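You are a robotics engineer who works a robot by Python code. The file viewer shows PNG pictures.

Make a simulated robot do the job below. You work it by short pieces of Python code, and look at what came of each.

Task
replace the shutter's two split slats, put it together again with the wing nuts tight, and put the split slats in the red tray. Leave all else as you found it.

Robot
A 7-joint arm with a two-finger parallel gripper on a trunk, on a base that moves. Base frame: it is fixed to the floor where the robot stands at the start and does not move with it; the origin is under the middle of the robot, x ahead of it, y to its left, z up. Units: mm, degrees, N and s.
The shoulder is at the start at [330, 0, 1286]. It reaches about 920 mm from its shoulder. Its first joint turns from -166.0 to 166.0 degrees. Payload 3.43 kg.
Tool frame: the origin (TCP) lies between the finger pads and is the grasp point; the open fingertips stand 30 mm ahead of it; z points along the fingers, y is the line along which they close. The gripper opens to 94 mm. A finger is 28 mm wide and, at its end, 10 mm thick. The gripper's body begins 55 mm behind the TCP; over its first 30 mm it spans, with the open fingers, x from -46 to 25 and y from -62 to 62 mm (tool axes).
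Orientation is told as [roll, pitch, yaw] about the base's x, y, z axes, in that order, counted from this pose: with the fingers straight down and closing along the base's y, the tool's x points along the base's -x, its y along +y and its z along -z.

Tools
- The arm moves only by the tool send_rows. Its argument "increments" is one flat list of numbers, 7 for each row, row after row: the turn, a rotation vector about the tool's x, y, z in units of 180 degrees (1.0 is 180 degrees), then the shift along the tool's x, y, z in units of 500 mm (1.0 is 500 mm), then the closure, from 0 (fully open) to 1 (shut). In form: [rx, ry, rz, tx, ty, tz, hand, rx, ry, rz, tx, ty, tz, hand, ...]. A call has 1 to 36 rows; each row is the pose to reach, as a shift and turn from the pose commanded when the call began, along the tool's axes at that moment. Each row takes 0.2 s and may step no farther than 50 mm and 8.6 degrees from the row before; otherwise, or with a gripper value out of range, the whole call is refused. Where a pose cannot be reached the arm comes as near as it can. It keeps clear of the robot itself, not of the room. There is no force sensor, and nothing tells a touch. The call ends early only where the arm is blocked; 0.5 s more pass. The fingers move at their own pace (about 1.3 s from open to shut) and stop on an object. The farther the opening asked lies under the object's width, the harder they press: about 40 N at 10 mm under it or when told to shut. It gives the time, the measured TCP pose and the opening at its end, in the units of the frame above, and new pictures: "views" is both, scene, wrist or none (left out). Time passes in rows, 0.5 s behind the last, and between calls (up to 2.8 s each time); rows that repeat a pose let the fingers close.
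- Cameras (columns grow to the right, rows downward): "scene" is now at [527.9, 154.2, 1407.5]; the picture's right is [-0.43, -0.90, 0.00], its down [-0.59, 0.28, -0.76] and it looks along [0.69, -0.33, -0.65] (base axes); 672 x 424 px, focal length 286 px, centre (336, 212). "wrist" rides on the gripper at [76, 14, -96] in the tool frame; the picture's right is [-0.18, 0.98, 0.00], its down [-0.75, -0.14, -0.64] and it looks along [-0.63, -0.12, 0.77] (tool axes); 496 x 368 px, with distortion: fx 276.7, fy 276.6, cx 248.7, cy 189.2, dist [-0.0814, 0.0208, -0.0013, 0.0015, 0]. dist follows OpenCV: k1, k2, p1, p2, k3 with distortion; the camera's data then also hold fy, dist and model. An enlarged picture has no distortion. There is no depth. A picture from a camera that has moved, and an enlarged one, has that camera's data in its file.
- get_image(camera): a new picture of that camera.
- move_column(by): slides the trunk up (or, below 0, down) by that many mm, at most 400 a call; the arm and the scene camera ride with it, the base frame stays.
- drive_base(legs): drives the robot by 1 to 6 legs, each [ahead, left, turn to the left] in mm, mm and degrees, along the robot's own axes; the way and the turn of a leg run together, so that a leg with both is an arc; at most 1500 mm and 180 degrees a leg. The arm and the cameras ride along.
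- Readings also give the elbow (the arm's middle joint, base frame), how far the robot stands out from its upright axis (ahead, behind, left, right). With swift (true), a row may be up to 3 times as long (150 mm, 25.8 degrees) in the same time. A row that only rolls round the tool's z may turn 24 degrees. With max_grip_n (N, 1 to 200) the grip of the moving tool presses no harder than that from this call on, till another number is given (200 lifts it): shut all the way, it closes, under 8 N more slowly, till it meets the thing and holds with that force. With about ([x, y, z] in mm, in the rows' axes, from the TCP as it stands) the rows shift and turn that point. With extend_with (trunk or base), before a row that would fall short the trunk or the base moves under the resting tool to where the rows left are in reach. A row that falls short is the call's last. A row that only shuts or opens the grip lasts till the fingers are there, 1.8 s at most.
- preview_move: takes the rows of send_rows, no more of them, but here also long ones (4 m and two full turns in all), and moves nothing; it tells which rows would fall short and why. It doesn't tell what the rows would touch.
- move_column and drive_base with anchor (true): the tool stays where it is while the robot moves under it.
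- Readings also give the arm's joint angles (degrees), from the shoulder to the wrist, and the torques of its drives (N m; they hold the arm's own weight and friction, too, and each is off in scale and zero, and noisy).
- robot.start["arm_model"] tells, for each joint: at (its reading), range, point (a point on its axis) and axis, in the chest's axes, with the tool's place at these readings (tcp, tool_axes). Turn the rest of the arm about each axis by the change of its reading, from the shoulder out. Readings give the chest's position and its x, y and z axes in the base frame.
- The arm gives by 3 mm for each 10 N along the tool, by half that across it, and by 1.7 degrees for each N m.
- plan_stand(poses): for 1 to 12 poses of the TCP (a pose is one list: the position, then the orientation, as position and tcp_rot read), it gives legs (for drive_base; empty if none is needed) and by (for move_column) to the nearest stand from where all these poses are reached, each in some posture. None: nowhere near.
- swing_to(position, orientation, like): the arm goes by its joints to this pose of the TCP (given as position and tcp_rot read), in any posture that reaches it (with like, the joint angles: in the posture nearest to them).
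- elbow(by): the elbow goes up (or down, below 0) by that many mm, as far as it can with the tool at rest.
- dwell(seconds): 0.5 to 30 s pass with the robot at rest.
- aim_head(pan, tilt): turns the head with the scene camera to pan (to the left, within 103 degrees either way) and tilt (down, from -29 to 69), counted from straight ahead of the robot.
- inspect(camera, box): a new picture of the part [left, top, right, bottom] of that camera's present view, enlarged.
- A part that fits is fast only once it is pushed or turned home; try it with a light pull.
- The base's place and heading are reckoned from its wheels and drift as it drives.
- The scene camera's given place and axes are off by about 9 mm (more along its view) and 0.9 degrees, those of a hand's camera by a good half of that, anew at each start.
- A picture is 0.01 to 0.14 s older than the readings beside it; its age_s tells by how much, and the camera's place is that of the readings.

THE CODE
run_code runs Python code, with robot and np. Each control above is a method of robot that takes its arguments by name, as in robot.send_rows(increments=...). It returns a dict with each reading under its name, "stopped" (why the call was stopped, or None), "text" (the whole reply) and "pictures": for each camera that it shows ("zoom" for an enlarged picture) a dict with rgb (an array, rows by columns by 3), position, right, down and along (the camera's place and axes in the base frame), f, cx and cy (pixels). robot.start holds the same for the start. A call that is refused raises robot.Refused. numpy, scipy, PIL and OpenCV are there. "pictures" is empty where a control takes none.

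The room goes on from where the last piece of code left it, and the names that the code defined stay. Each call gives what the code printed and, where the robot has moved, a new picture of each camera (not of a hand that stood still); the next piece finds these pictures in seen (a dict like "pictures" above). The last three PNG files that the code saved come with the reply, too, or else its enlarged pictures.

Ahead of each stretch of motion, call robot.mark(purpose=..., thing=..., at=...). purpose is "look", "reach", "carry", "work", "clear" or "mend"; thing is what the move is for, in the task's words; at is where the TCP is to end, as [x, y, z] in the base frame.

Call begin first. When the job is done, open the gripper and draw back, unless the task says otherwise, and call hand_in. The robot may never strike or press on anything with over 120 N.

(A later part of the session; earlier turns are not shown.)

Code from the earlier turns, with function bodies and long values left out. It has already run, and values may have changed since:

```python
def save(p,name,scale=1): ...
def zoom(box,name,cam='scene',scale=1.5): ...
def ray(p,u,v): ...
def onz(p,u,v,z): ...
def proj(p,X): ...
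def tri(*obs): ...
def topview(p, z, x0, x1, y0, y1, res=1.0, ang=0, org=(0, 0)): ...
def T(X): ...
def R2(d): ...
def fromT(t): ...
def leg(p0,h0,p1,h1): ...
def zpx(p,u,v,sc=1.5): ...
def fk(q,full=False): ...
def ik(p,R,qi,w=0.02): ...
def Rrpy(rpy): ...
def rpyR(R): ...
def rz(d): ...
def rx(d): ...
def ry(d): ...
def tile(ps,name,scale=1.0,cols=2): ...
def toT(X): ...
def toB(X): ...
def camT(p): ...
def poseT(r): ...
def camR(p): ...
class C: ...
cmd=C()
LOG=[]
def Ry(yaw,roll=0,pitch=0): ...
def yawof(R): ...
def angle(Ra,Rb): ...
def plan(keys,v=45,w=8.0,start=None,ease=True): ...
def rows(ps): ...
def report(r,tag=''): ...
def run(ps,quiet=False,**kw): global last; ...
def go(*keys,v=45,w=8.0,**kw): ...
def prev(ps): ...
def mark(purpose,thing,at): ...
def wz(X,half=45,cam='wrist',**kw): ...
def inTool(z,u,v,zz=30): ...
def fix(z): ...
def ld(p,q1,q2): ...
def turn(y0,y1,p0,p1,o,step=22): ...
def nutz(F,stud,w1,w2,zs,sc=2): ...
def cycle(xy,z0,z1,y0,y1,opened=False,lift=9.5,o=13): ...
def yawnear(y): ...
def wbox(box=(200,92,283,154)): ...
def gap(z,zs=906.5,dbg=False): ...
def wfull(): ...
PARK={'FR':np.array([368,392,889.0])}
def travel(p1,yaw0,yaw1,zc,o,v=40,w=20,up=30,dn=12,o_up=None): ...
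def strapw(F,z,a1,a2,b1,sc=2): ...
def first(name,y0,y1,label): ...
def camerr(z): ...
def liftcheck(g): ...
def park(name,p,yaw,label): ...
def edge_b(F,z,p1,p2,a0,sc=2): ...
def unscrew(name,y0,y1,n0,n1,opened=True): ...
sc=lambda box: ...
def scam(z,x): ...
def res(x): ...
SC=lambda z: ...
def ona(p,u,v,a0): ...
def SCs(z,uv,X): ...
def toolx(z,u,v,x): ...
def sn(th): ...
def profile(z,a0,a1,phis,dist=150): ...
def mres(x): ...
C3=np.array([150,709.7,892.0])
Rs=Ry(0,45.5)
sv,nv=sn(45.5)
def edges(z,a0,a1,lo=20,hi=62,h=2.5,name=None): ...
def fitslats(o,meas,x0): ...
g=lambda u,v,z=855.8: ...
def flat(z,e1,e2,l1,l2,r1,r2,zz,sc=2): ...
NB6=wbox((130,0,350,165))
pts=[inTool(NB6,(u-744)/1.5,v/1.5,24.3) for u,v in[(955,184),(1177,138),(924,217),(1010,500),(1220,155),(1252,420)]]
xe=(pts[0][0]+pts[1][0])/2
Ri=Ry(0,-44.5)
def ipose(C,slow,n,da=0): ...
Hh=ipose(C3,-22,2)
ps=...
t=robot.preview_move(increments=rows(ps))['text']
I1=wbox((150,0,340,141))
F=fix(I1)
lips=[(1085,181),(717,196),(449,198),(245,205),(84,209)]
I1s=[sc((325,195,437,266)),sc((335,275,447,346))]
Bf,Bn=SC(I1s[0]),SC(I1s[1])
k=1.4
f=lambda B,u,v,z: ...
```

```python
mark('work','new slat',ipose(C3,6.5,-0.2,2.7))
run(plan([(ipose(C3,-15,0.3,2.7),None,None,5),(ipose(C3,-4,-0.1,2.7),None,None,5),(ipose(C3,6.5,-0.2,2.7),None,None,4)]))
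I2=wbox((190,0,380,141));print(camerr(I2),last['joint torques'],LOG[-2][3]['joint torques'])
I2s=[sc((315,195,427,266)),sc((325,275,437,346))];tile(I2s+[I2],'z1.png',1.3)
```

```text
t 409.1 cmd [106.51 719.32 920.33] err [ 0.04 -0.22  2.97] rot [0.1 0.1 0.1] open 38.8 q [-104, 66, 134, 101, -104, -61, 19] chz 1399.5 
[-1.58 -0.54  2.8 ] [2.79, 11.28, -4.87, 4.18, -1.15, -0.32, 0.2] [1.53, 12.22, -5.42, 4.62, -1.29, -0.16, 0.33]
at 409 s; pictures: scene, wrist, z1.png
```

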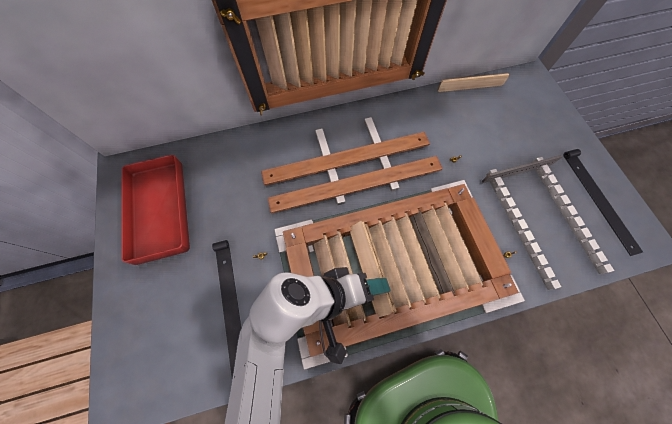

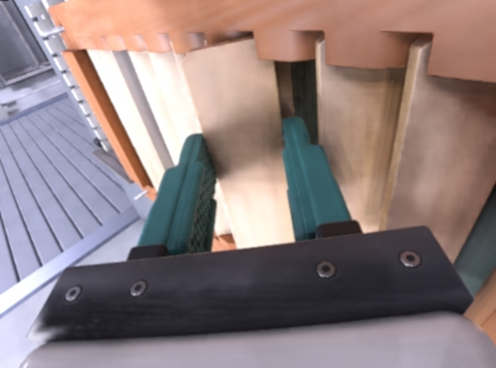

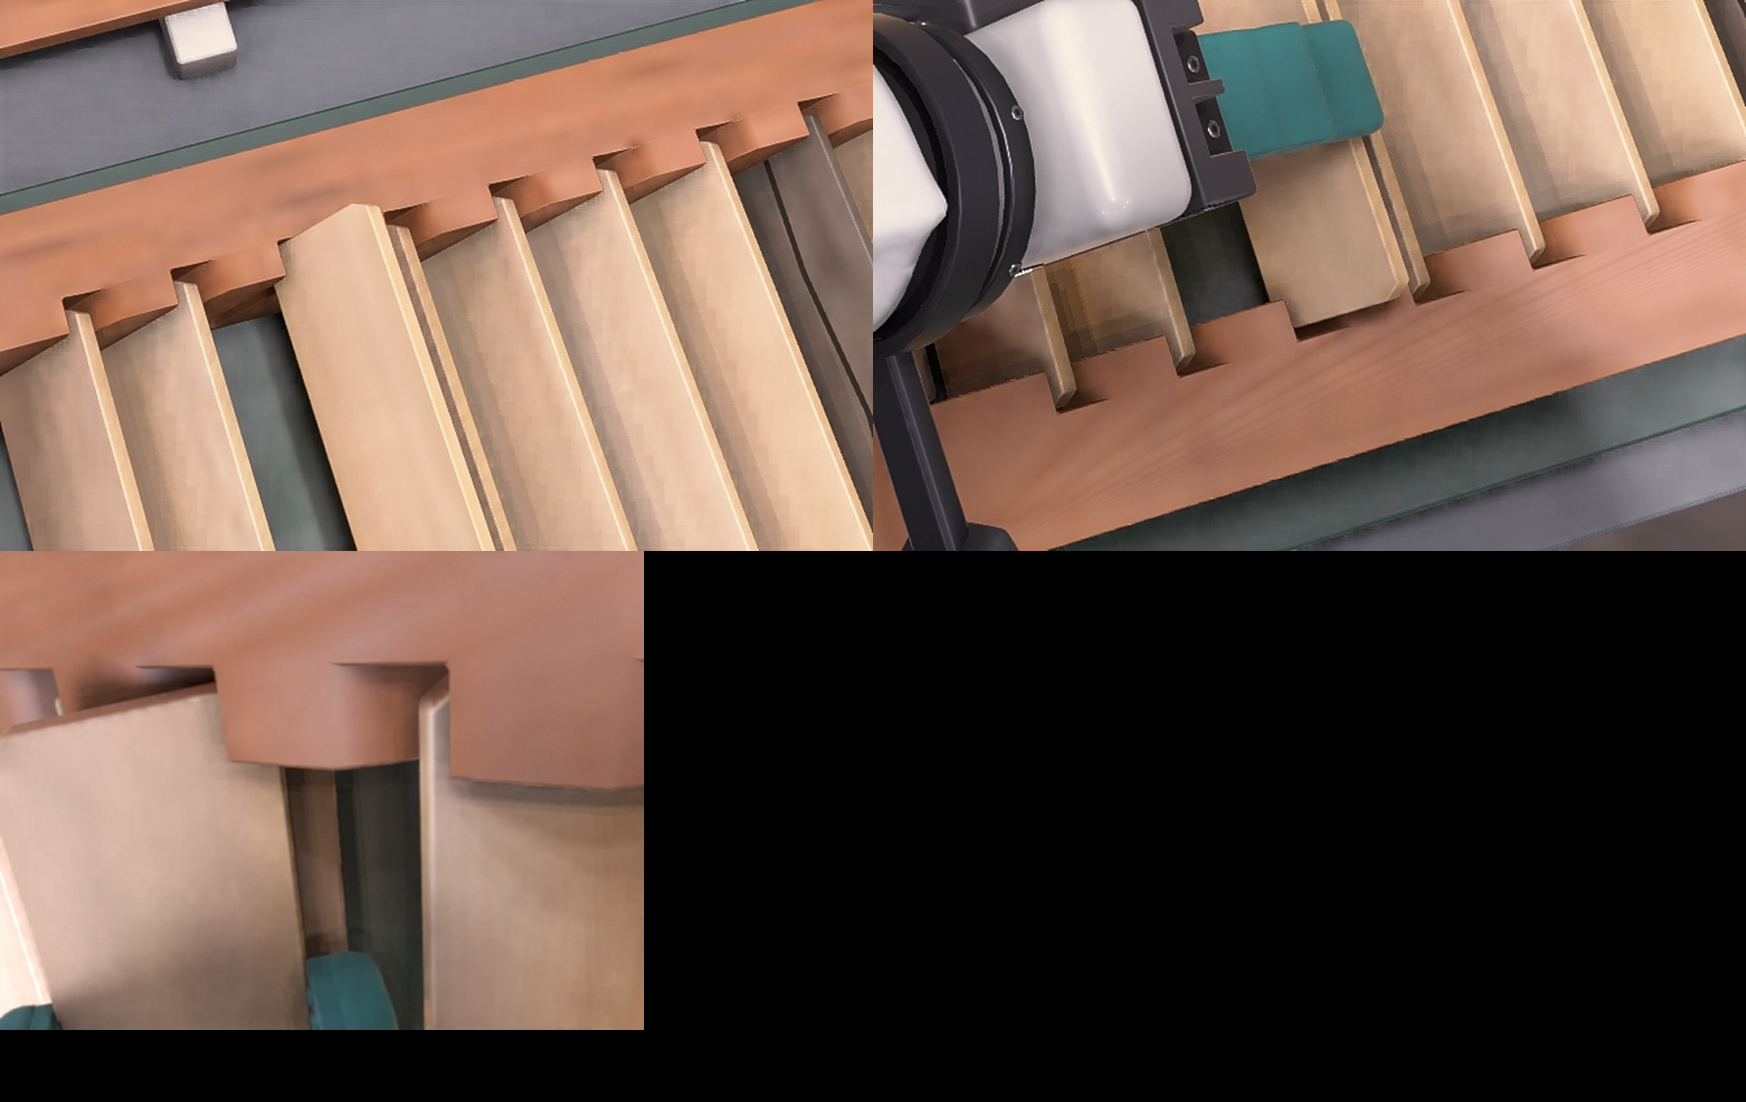

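```python
P=ipose(C3,6.0,0.5,2.7);mark('clear','new slat',P+25*nv-6*sv)
run([(P,cmd.R,cmd.o),(P,cmd.R,43)]+plan([(P+9*nv-0.5*sv,None,43,3),(P+22*nv-6*sv,None,43,8)],start=(P,cmd.R,43),ease=False))
I3=wbox((190,0,380,141))
I3s=[sc((315,195,427,266)),sc((325,275,437,346))];tile(I3s+[I3],'z1.png',1.3)
```

```text
t 411.3 cmd [106.51 730.59 941.08] err [-1.36  0.23  0.82] rot [0.1 0.  0.2] open 42.7 q [-105, 68, 133, 103, -105, -62, 19] chz 1399.5
at 411 s; pictures: scene, wrist, z1.png
```

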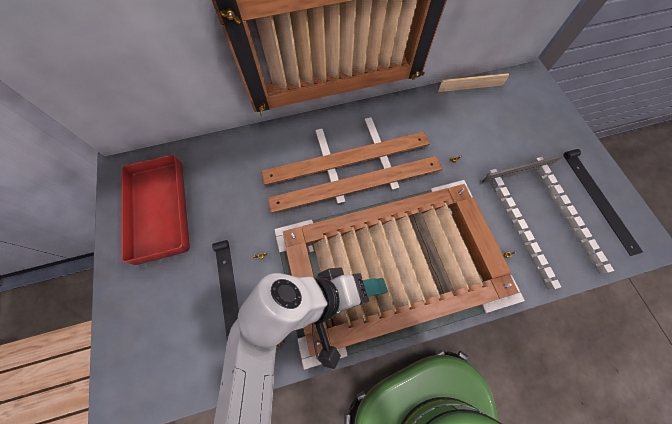

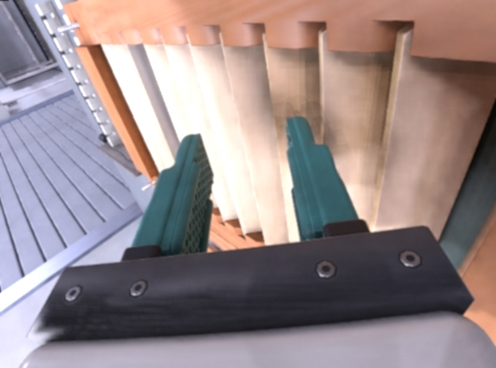

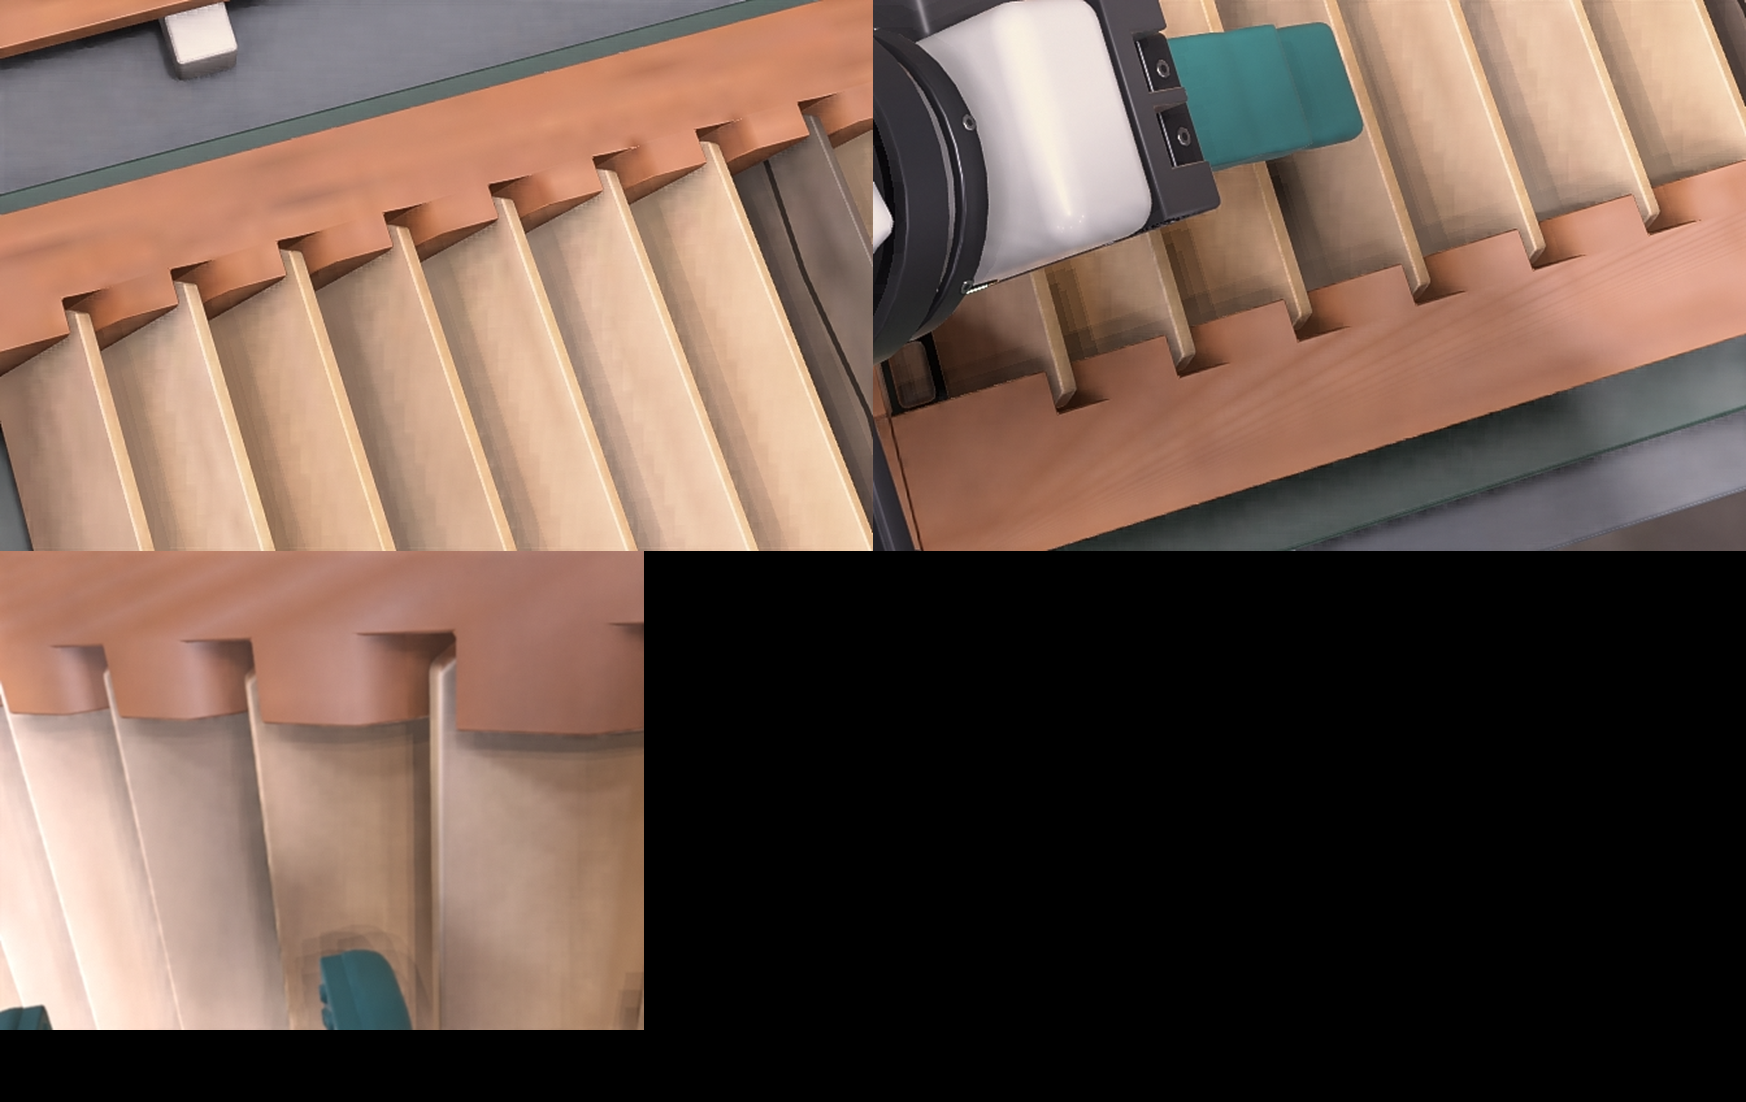

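```python
C8=C3-[0,5*31.95,0]
H=C8-52*sv;mark('reach','right split slat',H)
p0=cmd.p.copy()
ps=plan([(p0+[3,-10,25],Ry(0,-38),38,25),((145,530,975),Ry(0,38),12,35),(H-18*sv,Rs,10,25),(H,None,None,10)],w=8.3)
t=robot.preview_move(increments=rows(ps))['text'];print(len(ps),t)
if t.startswith('every'): run(ps)
T8b=wbox((170,0,320,112));print(edges(T8b,92,125,24,58,name='z1.png'),camerr(T8b))
```

```text
15 every row is in reach
 t 415.1 cmd [150.   512.86 928.45] err [-1.51 -0.49  1.45] rot [ 0.2 -0.1  0. ] open 9.6 q [-1, 66, 126, 100, -68, -107, -105] chz 1400.0 
(array([  73.8 ,  454.72, 1006.96]), [(27.52, 14.9), (28.48, 3.5), (29.6, 4.8), (29.96, 4.1), (32.4, 3.0), (33.6, 20.3), (38.32, 7.6), (38.52, 6.7), (40.36, 4.5), (40.56, 3.2), (40.88, 3.3), (41.12, 2.6), (41.32, 4.7), (41.72, 14.5), (46.56, 5.9), (46.84, 17.3), (48.44, 5.5), (48.72, 35.7), (51.92, 4.8), (52.56, 3.0), (53.2, 14.0), (54.56, 2.9), (54.8, 35.8), (56.72, 2.6), (57.04, 13.8)]) [-2.29  0.33  0.51]
at 415 s; pictures: scene, wrist, z1.png
```

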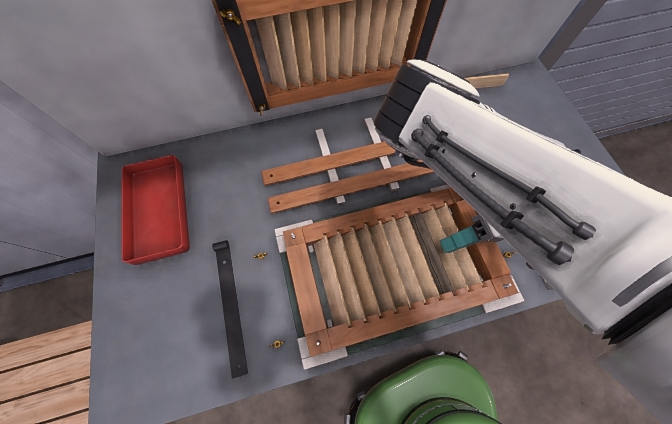

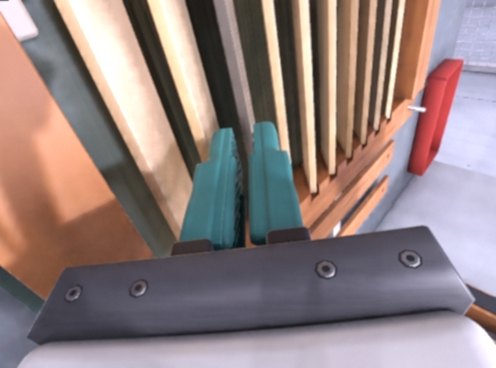

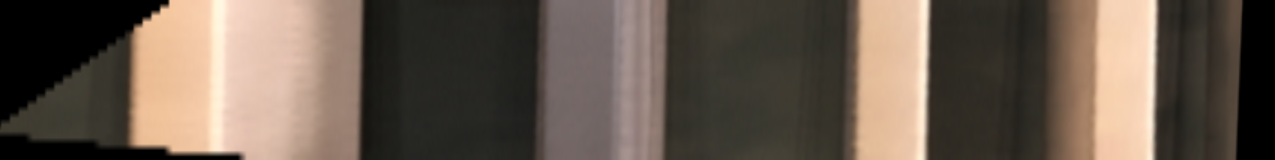

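```python
x,e=fitslats(fix(T8b)['position'],[(-1,0,-1,27.52),(-1,0,1,29.92),(-1,1,1,33.6),(0,0,-1,38.32),(0,0,1,40.56),(0,1,1,41.72),(1,0,-1,46.84),(1,0,1,48.72),(2,0,-1,53.2),(2,0,1,54.8),(2,1,-1,51.92)],[550,892,46]);print(x,e)
C8=np.array([150,x[0],x[1]])
Pg8=C8+(6-30)*sv;mark('reach','right split slat',Pg8)
run(plan([(Pg8-10*sv+1.3*nv,Rs,9.5,10),(Pg8+1.3*nv,Rs,9.5,5)]))
T8d=wbox((170,60,320,172));T8ds=sc((400,205,512,276));print(camerr(T8d))
tile([T8d,T8ds],'z1.png',1.4)
```

```text
[550.02 891.31  45.89] [-0.01  0.01 -0.06  0.18  0.09 -0.09 -0.22 -0.06 -0.12  0.13  0.15]
 t 416.4 cmd [150.   533.82 909.06] err [-0.37 -1.09  0.74] rot [ 0.2 -0.1  0. ] open 9.6 q [-1, 68, 131, 99, -69, -101, -105] chz 1400.0 
[-0.23 -1.37  1.13]
at 416 s; pictures: scene, wrist, z1.png
```

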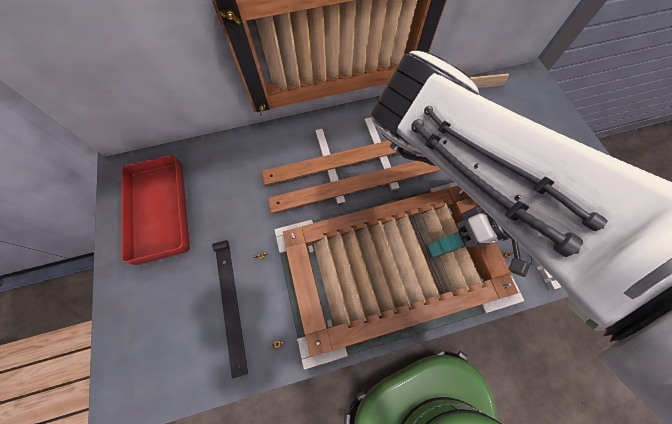

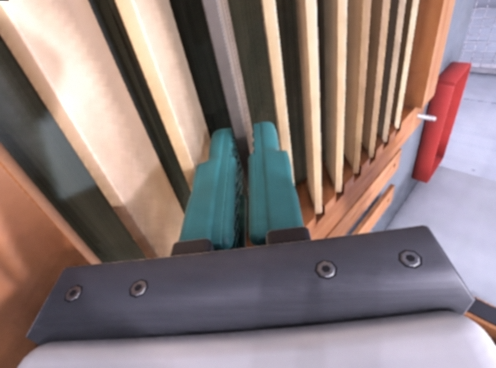

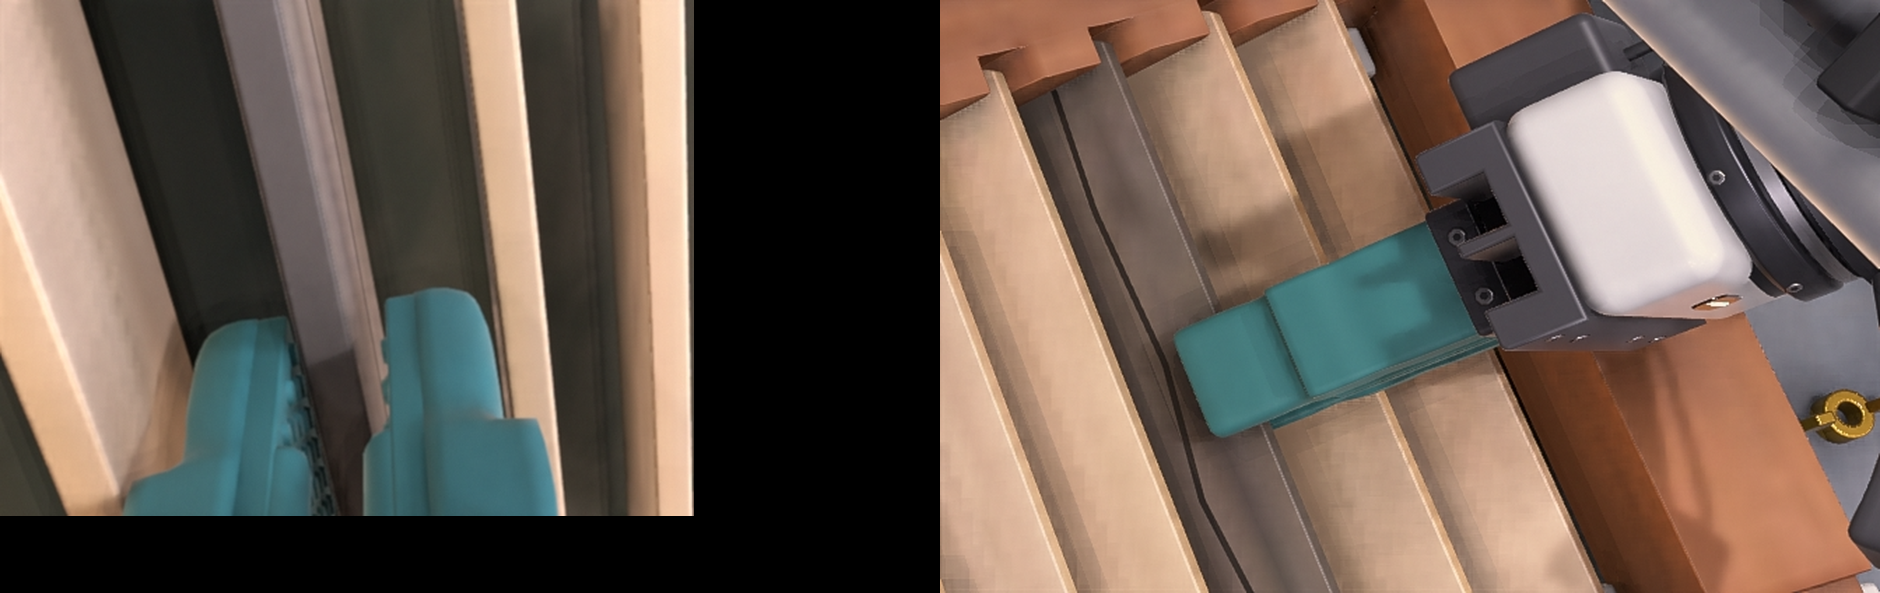

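```python
P0=Pg8+0.5*nv
run([(P0,Rs,0),(P0,Rs,0)]);assert 3.5<last['opening']<6.5
mark('work','right split slat',P0-58*sv)
run(plan([(P0-12*sv,None,None,5),(P0-58*sv,None,None,10)]))
T8e=sc((390,190,520,310))
assert 3.5<last['opening']<6.5
p=np.array([228.0,257,943]);mark('carry','right split slat',(228,257,918.5))
p0=cmd.p.copy()
ps=plan([(p0+[0,-15,38],Ry(0,42),None,25),((185,380,1010),Ry(-40,16),None,40),((224,275,995),Ry(-86,1),None,40),((228,257,968),Ry(-90),None,25),(p,None,None,15)],w=8.3)
t=robot.preview_move(increments=rows(ps))['text'];print(len(ps),t)
if t.startswith('every'): run(ps)
K3a=wbox((100,0,350,120));K3b=wbox((90,150,240,262))
save(K3a,'z1.png',2);tile([K3b,T8e],'z2.png',1.5)
```

```text
t 417.4 cmd [150.   533.26 908.49] err [-0.21 -1.15  2.41] rot [ 0.3 -0.1  0.1] open 4.6 q [-1, 68, 131, 99, -69, -101, -105] chz 1400.0 
 t 419.4 cmd [150.   491.89 949.14] err [-1.27 -1.04 -0.34] rot [ 0.2 -0.1  0. ] open 4.6 q [6, 72, 127, 100, -77, -103, -108] chz 1399.3 
18 every row is in reach
 t 423.4 cmd [228. 257. 943.] err [-1.2  -0.54  1.  ] rot [0.3 0.1 0.2] open 4.6 q [12, 74, 112, 85, -74, -68, -4] chz 1399.4
at 423 s; pictures: scene, wrist, z1.png
```

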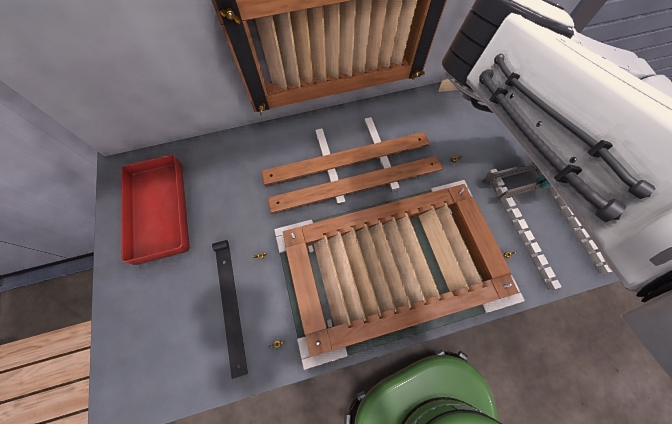

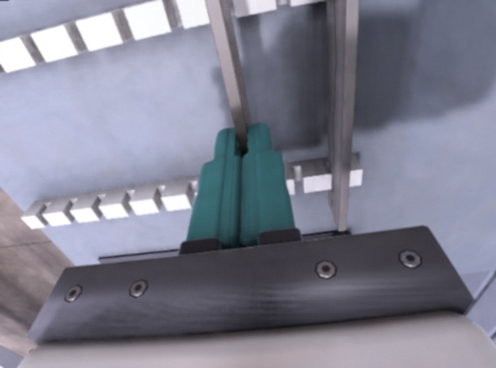

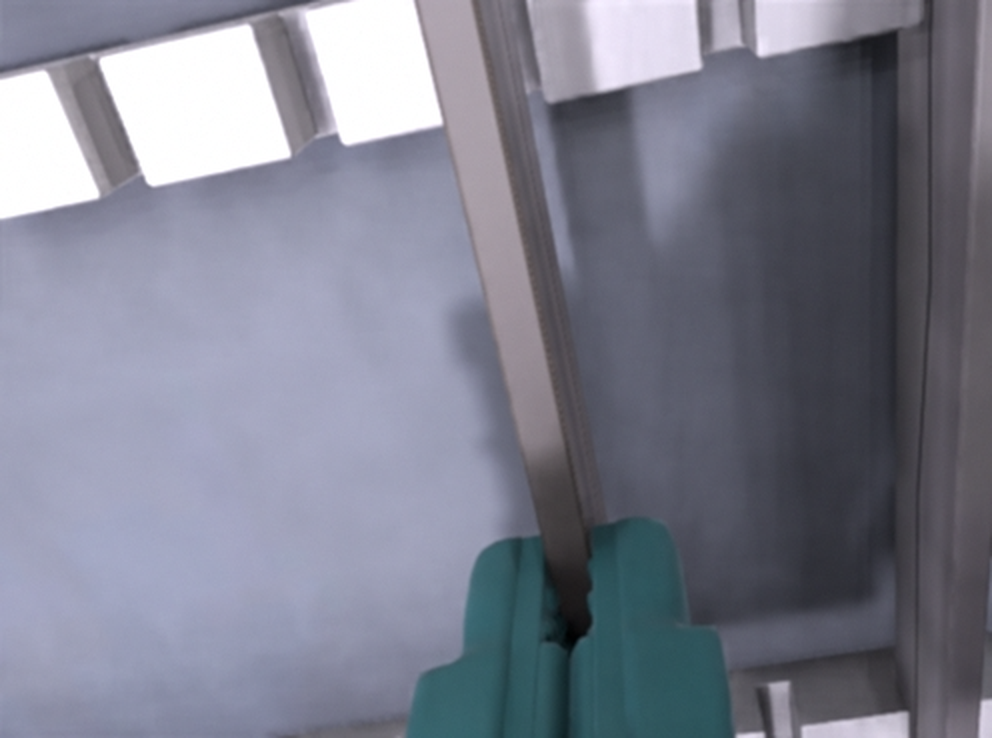

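```python
F=fix(K3a);zc=872.6
print('comb1',[onz(F,u/2,v/2,zc)[:2] for u,v in[(100,197),(148,185),(292,156),(342,145),(547,102),(704,69),(757,57)]])
print('slat bottom',[onz(F,u/2,v/2,943-63.2)[:2] for u,v in[(509,0),(530,88),(605,515)]])
ac=onz(F,547/2,102/2,zc)[0]-3.75;print(ac)
assert abs(ac-228)<1.2
ac=(ac+228)/2
p=np.array([ac,257,918.3]);PARK['old2']=p
run(plan([((ac,257,932),None,None,5),(p,None,None,5)]))
K4=wbox((100,0,350,120));print(camerr(K4))
assert camerr(K4)[2]<4
mark('clear','right split slat',p+[0,0,45])
run([(p,cmd.R,16)]+plan([(p+[0,0,14],None,16,10),(p+[25,0,60],None,18,25)],start=(p,cmd.R,16),ease=False))
save(sc((455,140,567,211)),'z1.png',1.4)
```

```text
comb1 [array([167.71, 313.76]), array([175.15, 313.91]), array([196.57, 313.54]), array([203.89, 313.52]), array([232.97, 313.22]), array([254.37, 313.  ]), array([261.44, 313.02])]
slat bottom [array([231.09, 325.4 ]), array([231.58, 315.99]), array([230.45, 255.46])]
229.21777656476968
Traceback (most recent call last):
  File "code104", line 6, in <module>
    assert abs(ac-228)<1.2
           ^^^^^^^^^^^^^^^
AssertionError
at 423 s; pictures: none, as the robot has not moved
```

```python
ac=228.5
p=np.array([ac,257,918.3]);PARK['old2']=p
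run(plan([((ac,257,938),None,None,5),(p,None,None,5)]))
K4=wbox((100,0,350,120));print(camerr(K4))
assert camerr(K4)[2]<4
mark('clear','right split slat',p+[0,0,45])
run([(p,cmd.R,16)]+plan([(p+[0,0,14],None,16,10),(p+[25,0,60],None,18,25)],start=(p,cmd.R,16),ease=False))
tile([sc((455,140,567,211)),wbox((100,0,400,224))],'z1.png',1.3)
```

```text
t 424.9 cmd [228.5 257.  918.3] err [-0.08 -0.89  1.7 ] rot [0.3 0.1 0.2] open 4.6 q [12, 71, 112, 82, -73, -66, -3] chz 1399.5 
[-1.46 -0.69  0.96]
 t 427.1 cmd [253.5 257.  978.3] err [ 0.7 -1.  -0.4] rot [0.2 0.1 0.2] open 17.5 q [10, 77, 109, 85, -78, -70, -1] chz 1399.8
at 427 s; pictures: scene, wrist, z1.png
```

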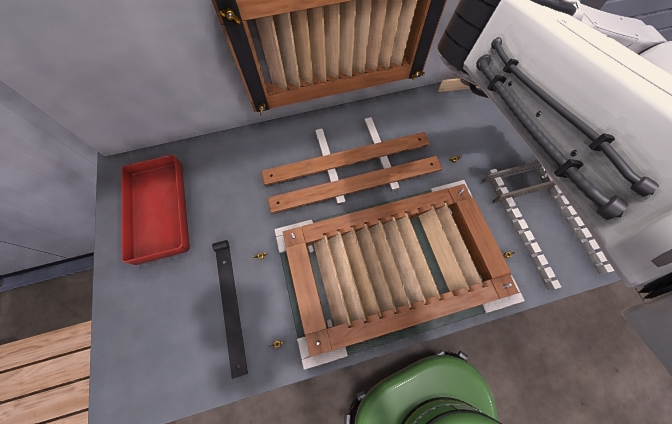

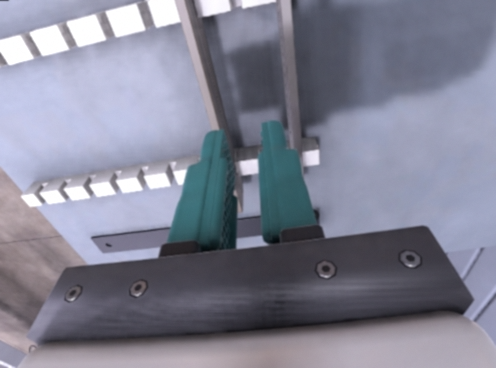

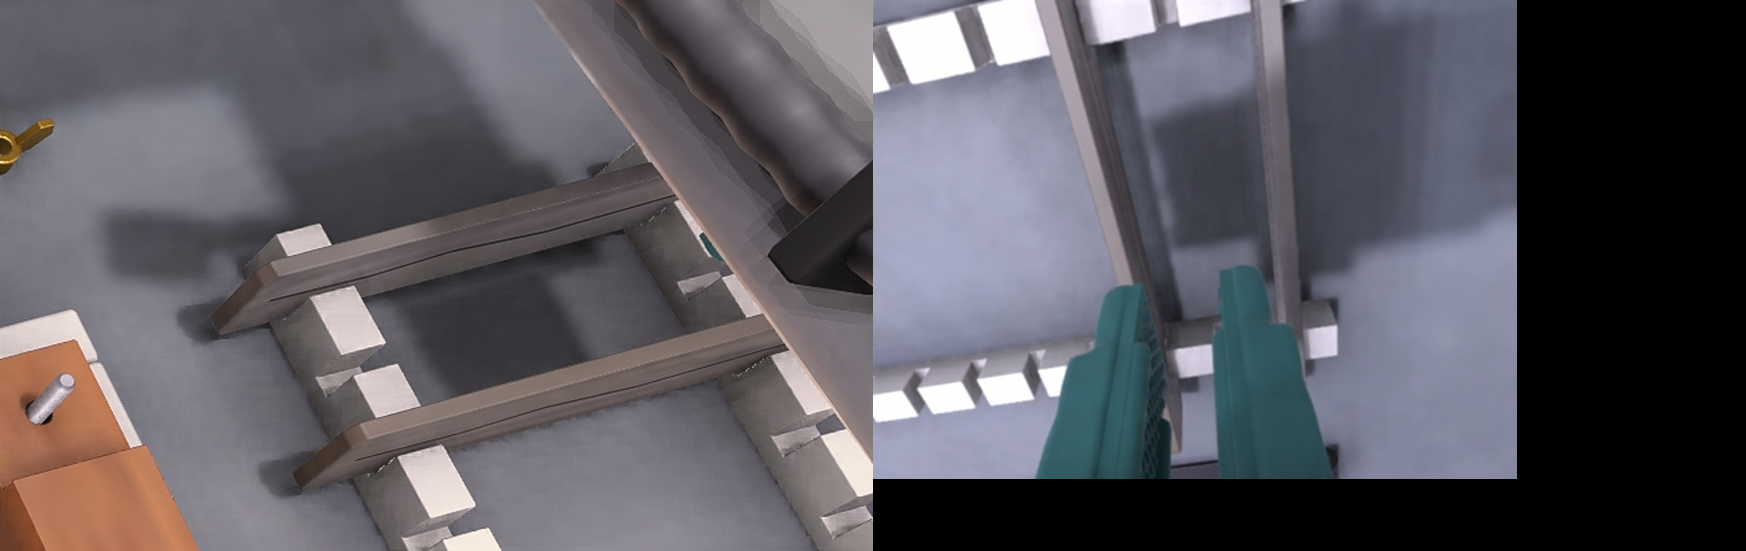

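```python
yA=-98.35;RA=Ry(yA)@rx(-20);CA=np.array([582.6,243.1,889.2]);zA=RA[:,2];yAx=RA[:,1];print(zA,yAx)
HA=CA-(30+35)*zA-1.45*yAx
mark('reach','second new slat',HA)
r=robot.move_column(by=-170,anchor=True);report(r);print(r['stopped'])
ps=plan([((440,250,985),Ry(yA)@rx(-10),None,35),(HA-25*zA,RA,18,25),(HA,None,None,12)])
t=robot.preview_move(increments=rows(ps+[(CA-21*zA,RA,18)]))['text'];print(len(ps),t)
if t.startswith('every'): run(ps)
NA1=wbox((130,0,350,165));NA1f=wfull();save(NA1,'z1.png',2);print(camerr(NA1))
```

```text
[ 0.34 -0.05 -0.94] [ 0.93 -0.14  0.34]
 t 430.0 cmd [253.5 257.  978.3] err [ 0.24 -0.78  1.7 ] rot [-0.1  0.1  0.1] open 17.5 q [8, 91, 98, 95, -90, -82, -4] chz 1233.2 
None
13 every row is in reach
 t 433.0 cmd [559.26 246.53 949.78] err [-1.31 -0.88 -0.48] rot [ 0.13  0.18 -0.15] open 17.5 q [18, 86, 97, 37, -80, -67, 48] chz 1234.7 
[ 0.01 -0.75 -0.59]
at 433 s; pictures: scene, wrist, z1.png
```

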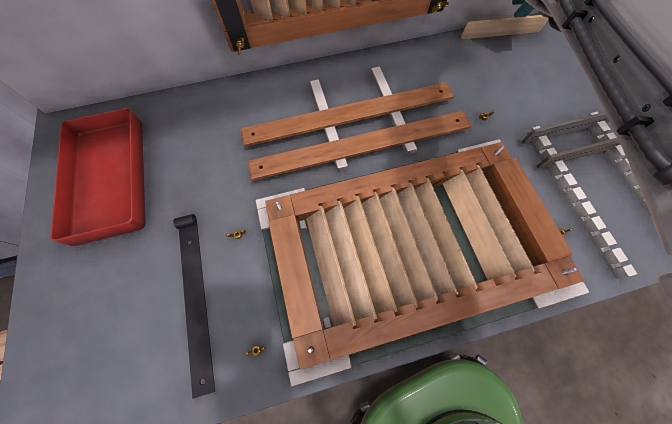

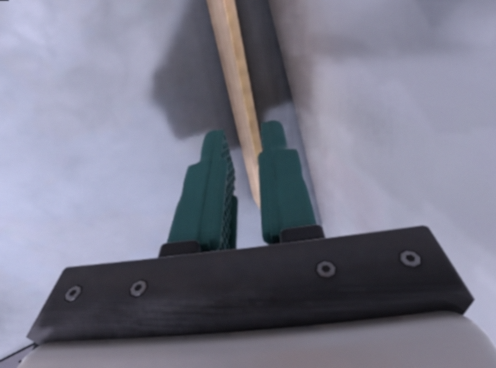

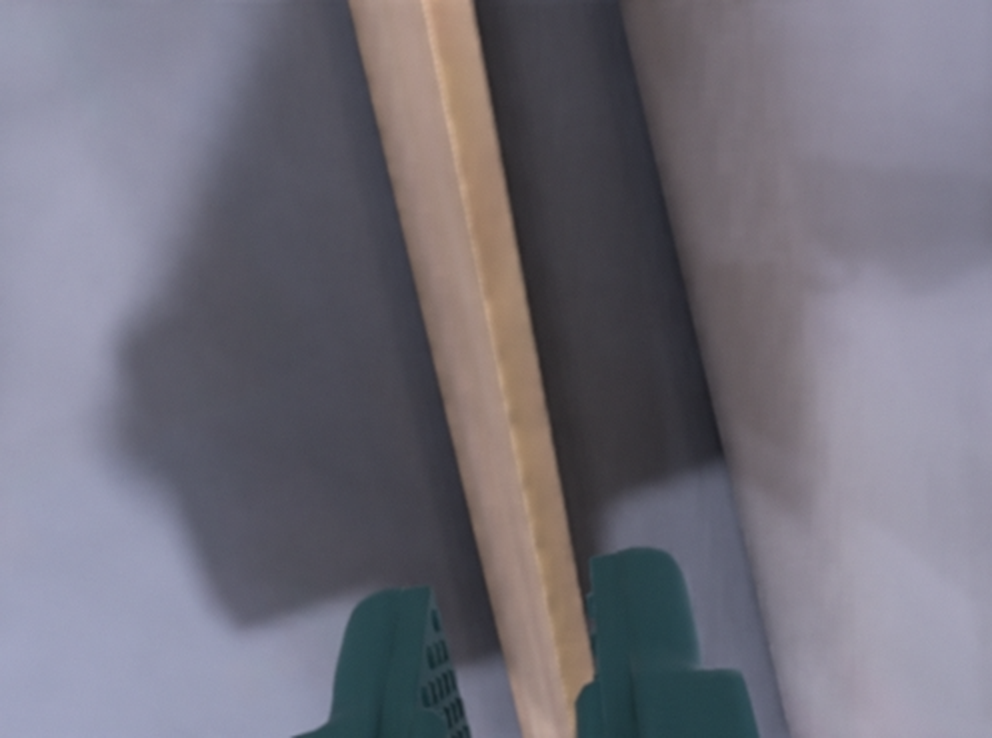

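```python
F=fix(NA1);m=np.array([np.cos(np.radians(yA+90)),np.sin(np.radians(yA+90)),0]);zt_=890.3
for nm,z,pts in[('top near',zt_,[(425,0),(560,690)]),('top far',zt_,[(472,0),(592,660)]),('foot',851,[(350,0),(517,737)])]:
    print(nm,[round(float((onz(F,u/2,v/2,z)-CA)@m),2) for u,v in pts])
print('wall',onz(F,620/2,0,851),onz(F,790/2,737/2,851))
off=np.mean([(onz(F,u/2,v/2,zt_)-CA)@m for u,v in[(425,0),(560,690),(472,0),(592,660)]]);print(off)
assert abs(off)<3
CA2=CA+off*m;CA2[2]=zt_
PA=CA2+(8.5-30)*zA-1.45*yAx;mark('reach','second new slat',PA)
run(plan([(PA-15*zA,RA,18,12),(PA,RA,18,6)]))
NA2=wbox((130,0,350,165))
save(NA2,'z1.png',1.5)
```

```text
top near [-1.13, -2.0]
top far [4.23, 4.16]
foot [-1.13, -2.67]
wall [628.84 295.28 851.  ] [628.2  152.01 851.  ]
1.3139496177934573
 t 434.5 cmd [575.28 244.17 910.01] err [-0.74 -0.32  1.69] rot [ 0.23  0.17 -0.15] open 17.5 q [24, 81, 95, 24, -80, -63, 56] chz 1234.6
at 435 s; pictures: scene, wrist, z1.png
```

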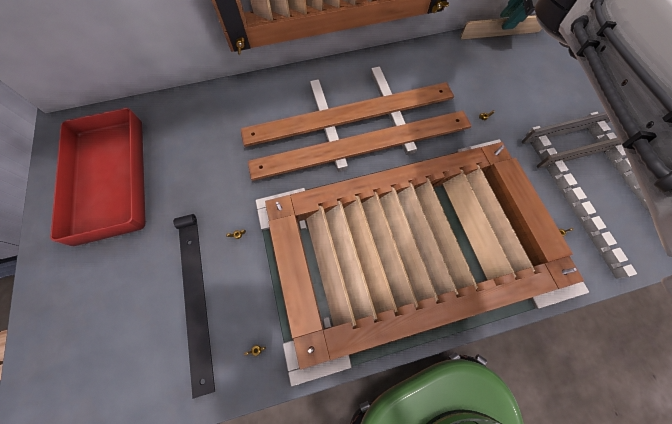

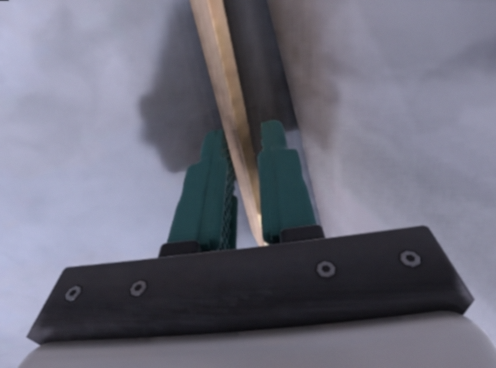

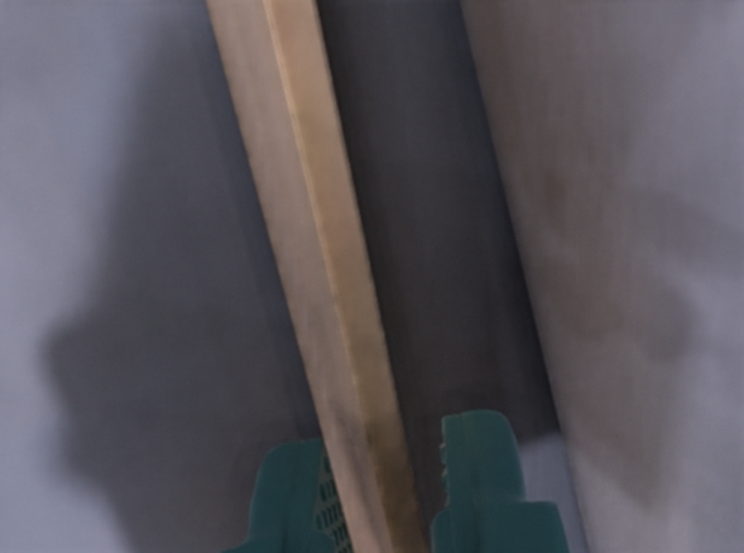

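```python
run([(PA,RA,0),(PA,RA,0)]);assert 3.5<last['opening']<6.5
NA3=wbox((130,0,350,165))
mark('carry','second new slat',C8-30*sv)
run(plan([(PA-8*zA+[0,0,6],None,None,6),(PA-45*zA+[0,0,15],None,None,15)]))
NA4=wbox((130,0,350,165));NA4s=sc((440,0,580,88))
tile([NA3,NA4,NA4s],'z1.png',1.3)
```

```text
t 435.7 cmd [575.28 244.17 910.01] err [-0.88 -0.34 -0.11] rot [ 0.13  0.18 -0.15] open 4.9 q [24, 81, 95, 24, -80, -63, 56] chz 1234.6 
 t 437.5 cmd [560.05 246.41 967.29] err [0.82 0.28 0.51] rot [ 0.13  0.18 -0.15] open 4.9 q [18, 88, 98, 38, -81, -68, 48] chz 1231.5
at 438 s; pictures: scene, wrist, z1.png
```

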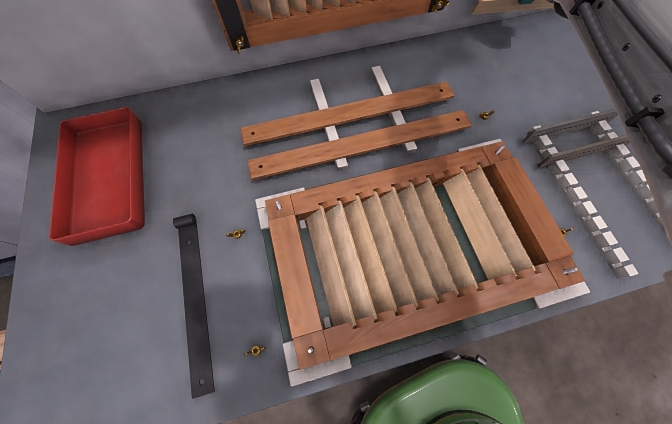

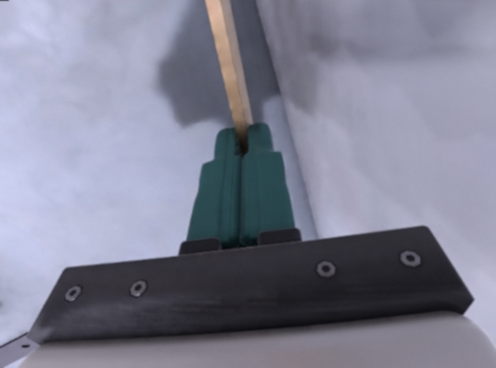

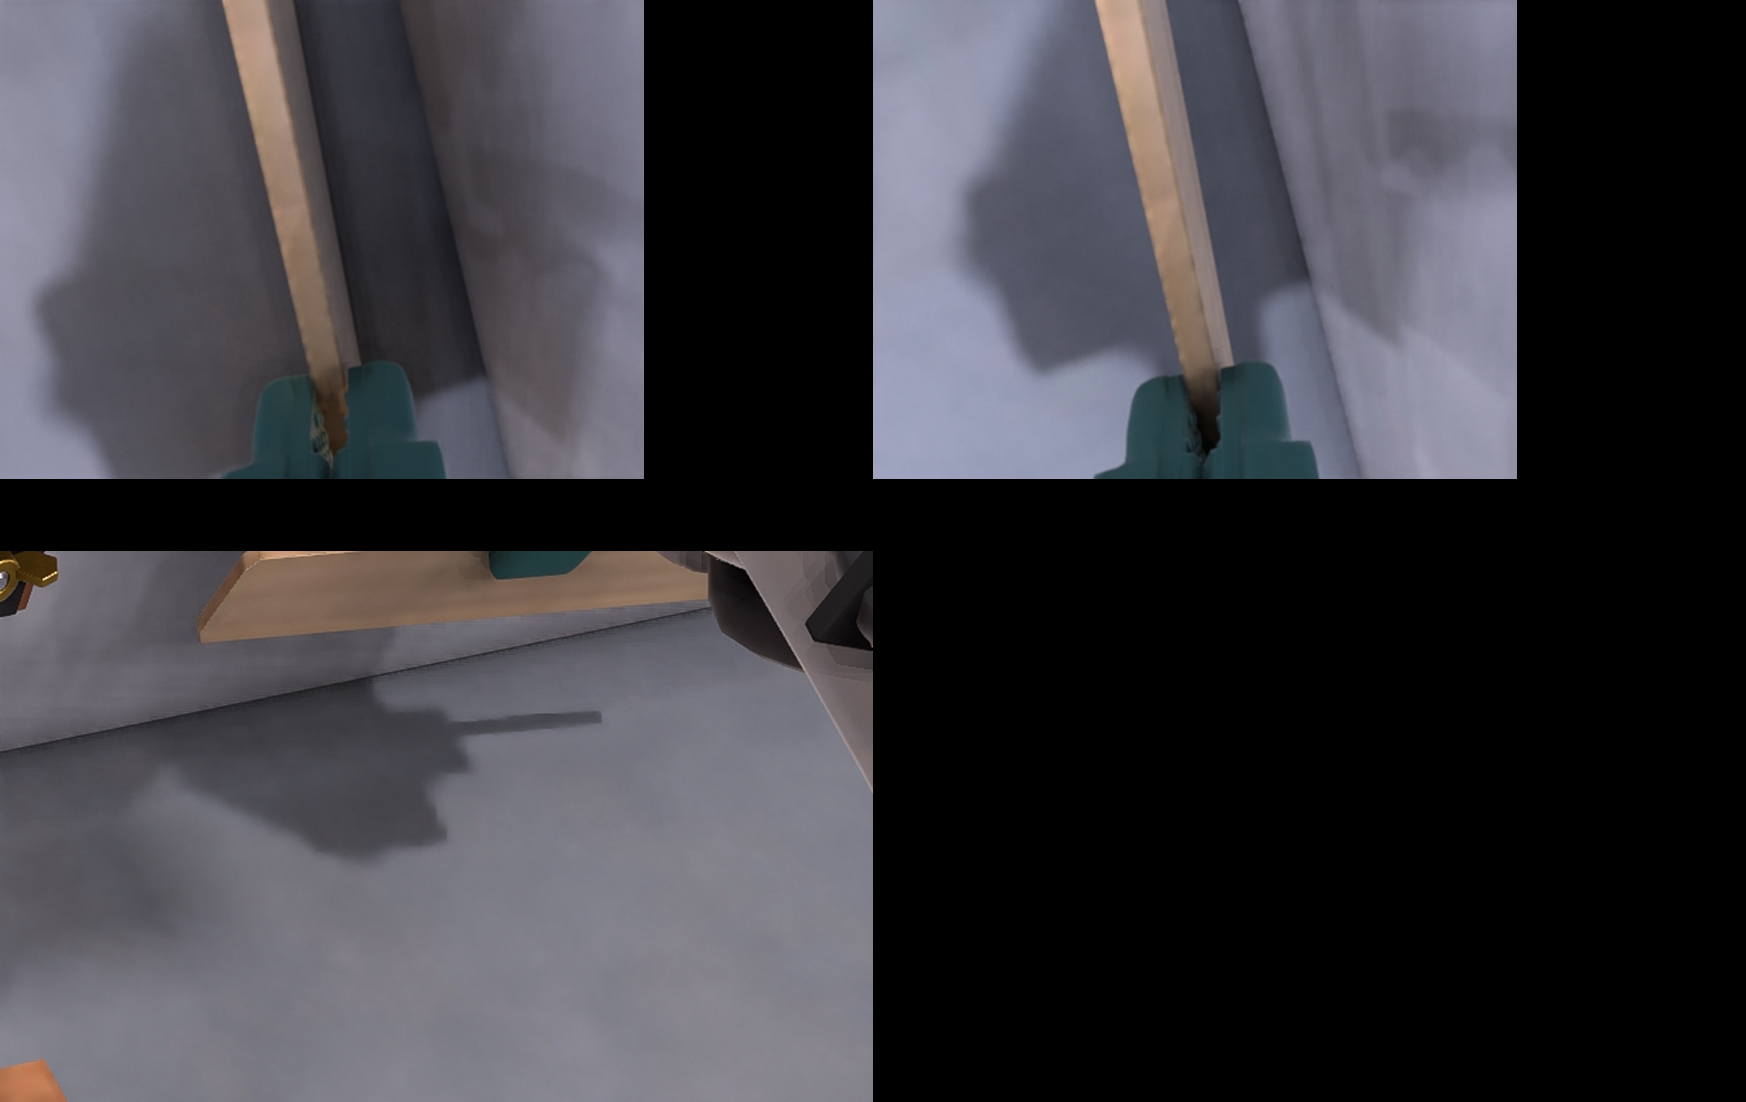

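```python
r=robot.move_column(by=168);dz=r['chest position'][2]-1231.5;cmd.p=cmd.p+[0,0,168];report(r)
def jpose(slow,n,da=0): return C8+[da,0,0]+(slow-60.7)*sv+n*nv
Hh=jpose(-20,0.8)
ps=plan([((480,290,1115),Ry(-85,8)@rx(-12),None,40),((200,455,1020),Ry(-10,40),None,45),(Hh-20*sv+[0,0,12],Rs,None,30),(Hh,None,None,12)],w=8.3)
t=robot.preview_move(increments=rows(ps))['text'];print(len(ps),t)
if t.startswith('every'): run(ps)
J1=wbox((170,0,320,112));J1s=[sc((385,180,497,251)),sc((410,250,522,321))];tile(J1s+[J1],'z1.png',1.4);print(camerr(J1))
```

```text
t 440.4 cmd [ 560.05  246.41 1135.29] err [-0.56 -0.05  1.01] rot [ 0.13  0.18 -0.15] open 4.9 q [18, 88, 99, 38, -83, -68, 48] chz 1396.6 
18 every row is in reach
 t 444.4 cmd [150.   493.03 948.44] err [-0.7  -0.1   1.16] rot [ 0.1  0.3 -0. ] open 4.9 q [6, 74, 129, 100, -79, -100, -108] chz 1399.0 
[-1.41  1.02 -0.06]
at 444 s; pictures: scene, wrist, z1.png
```

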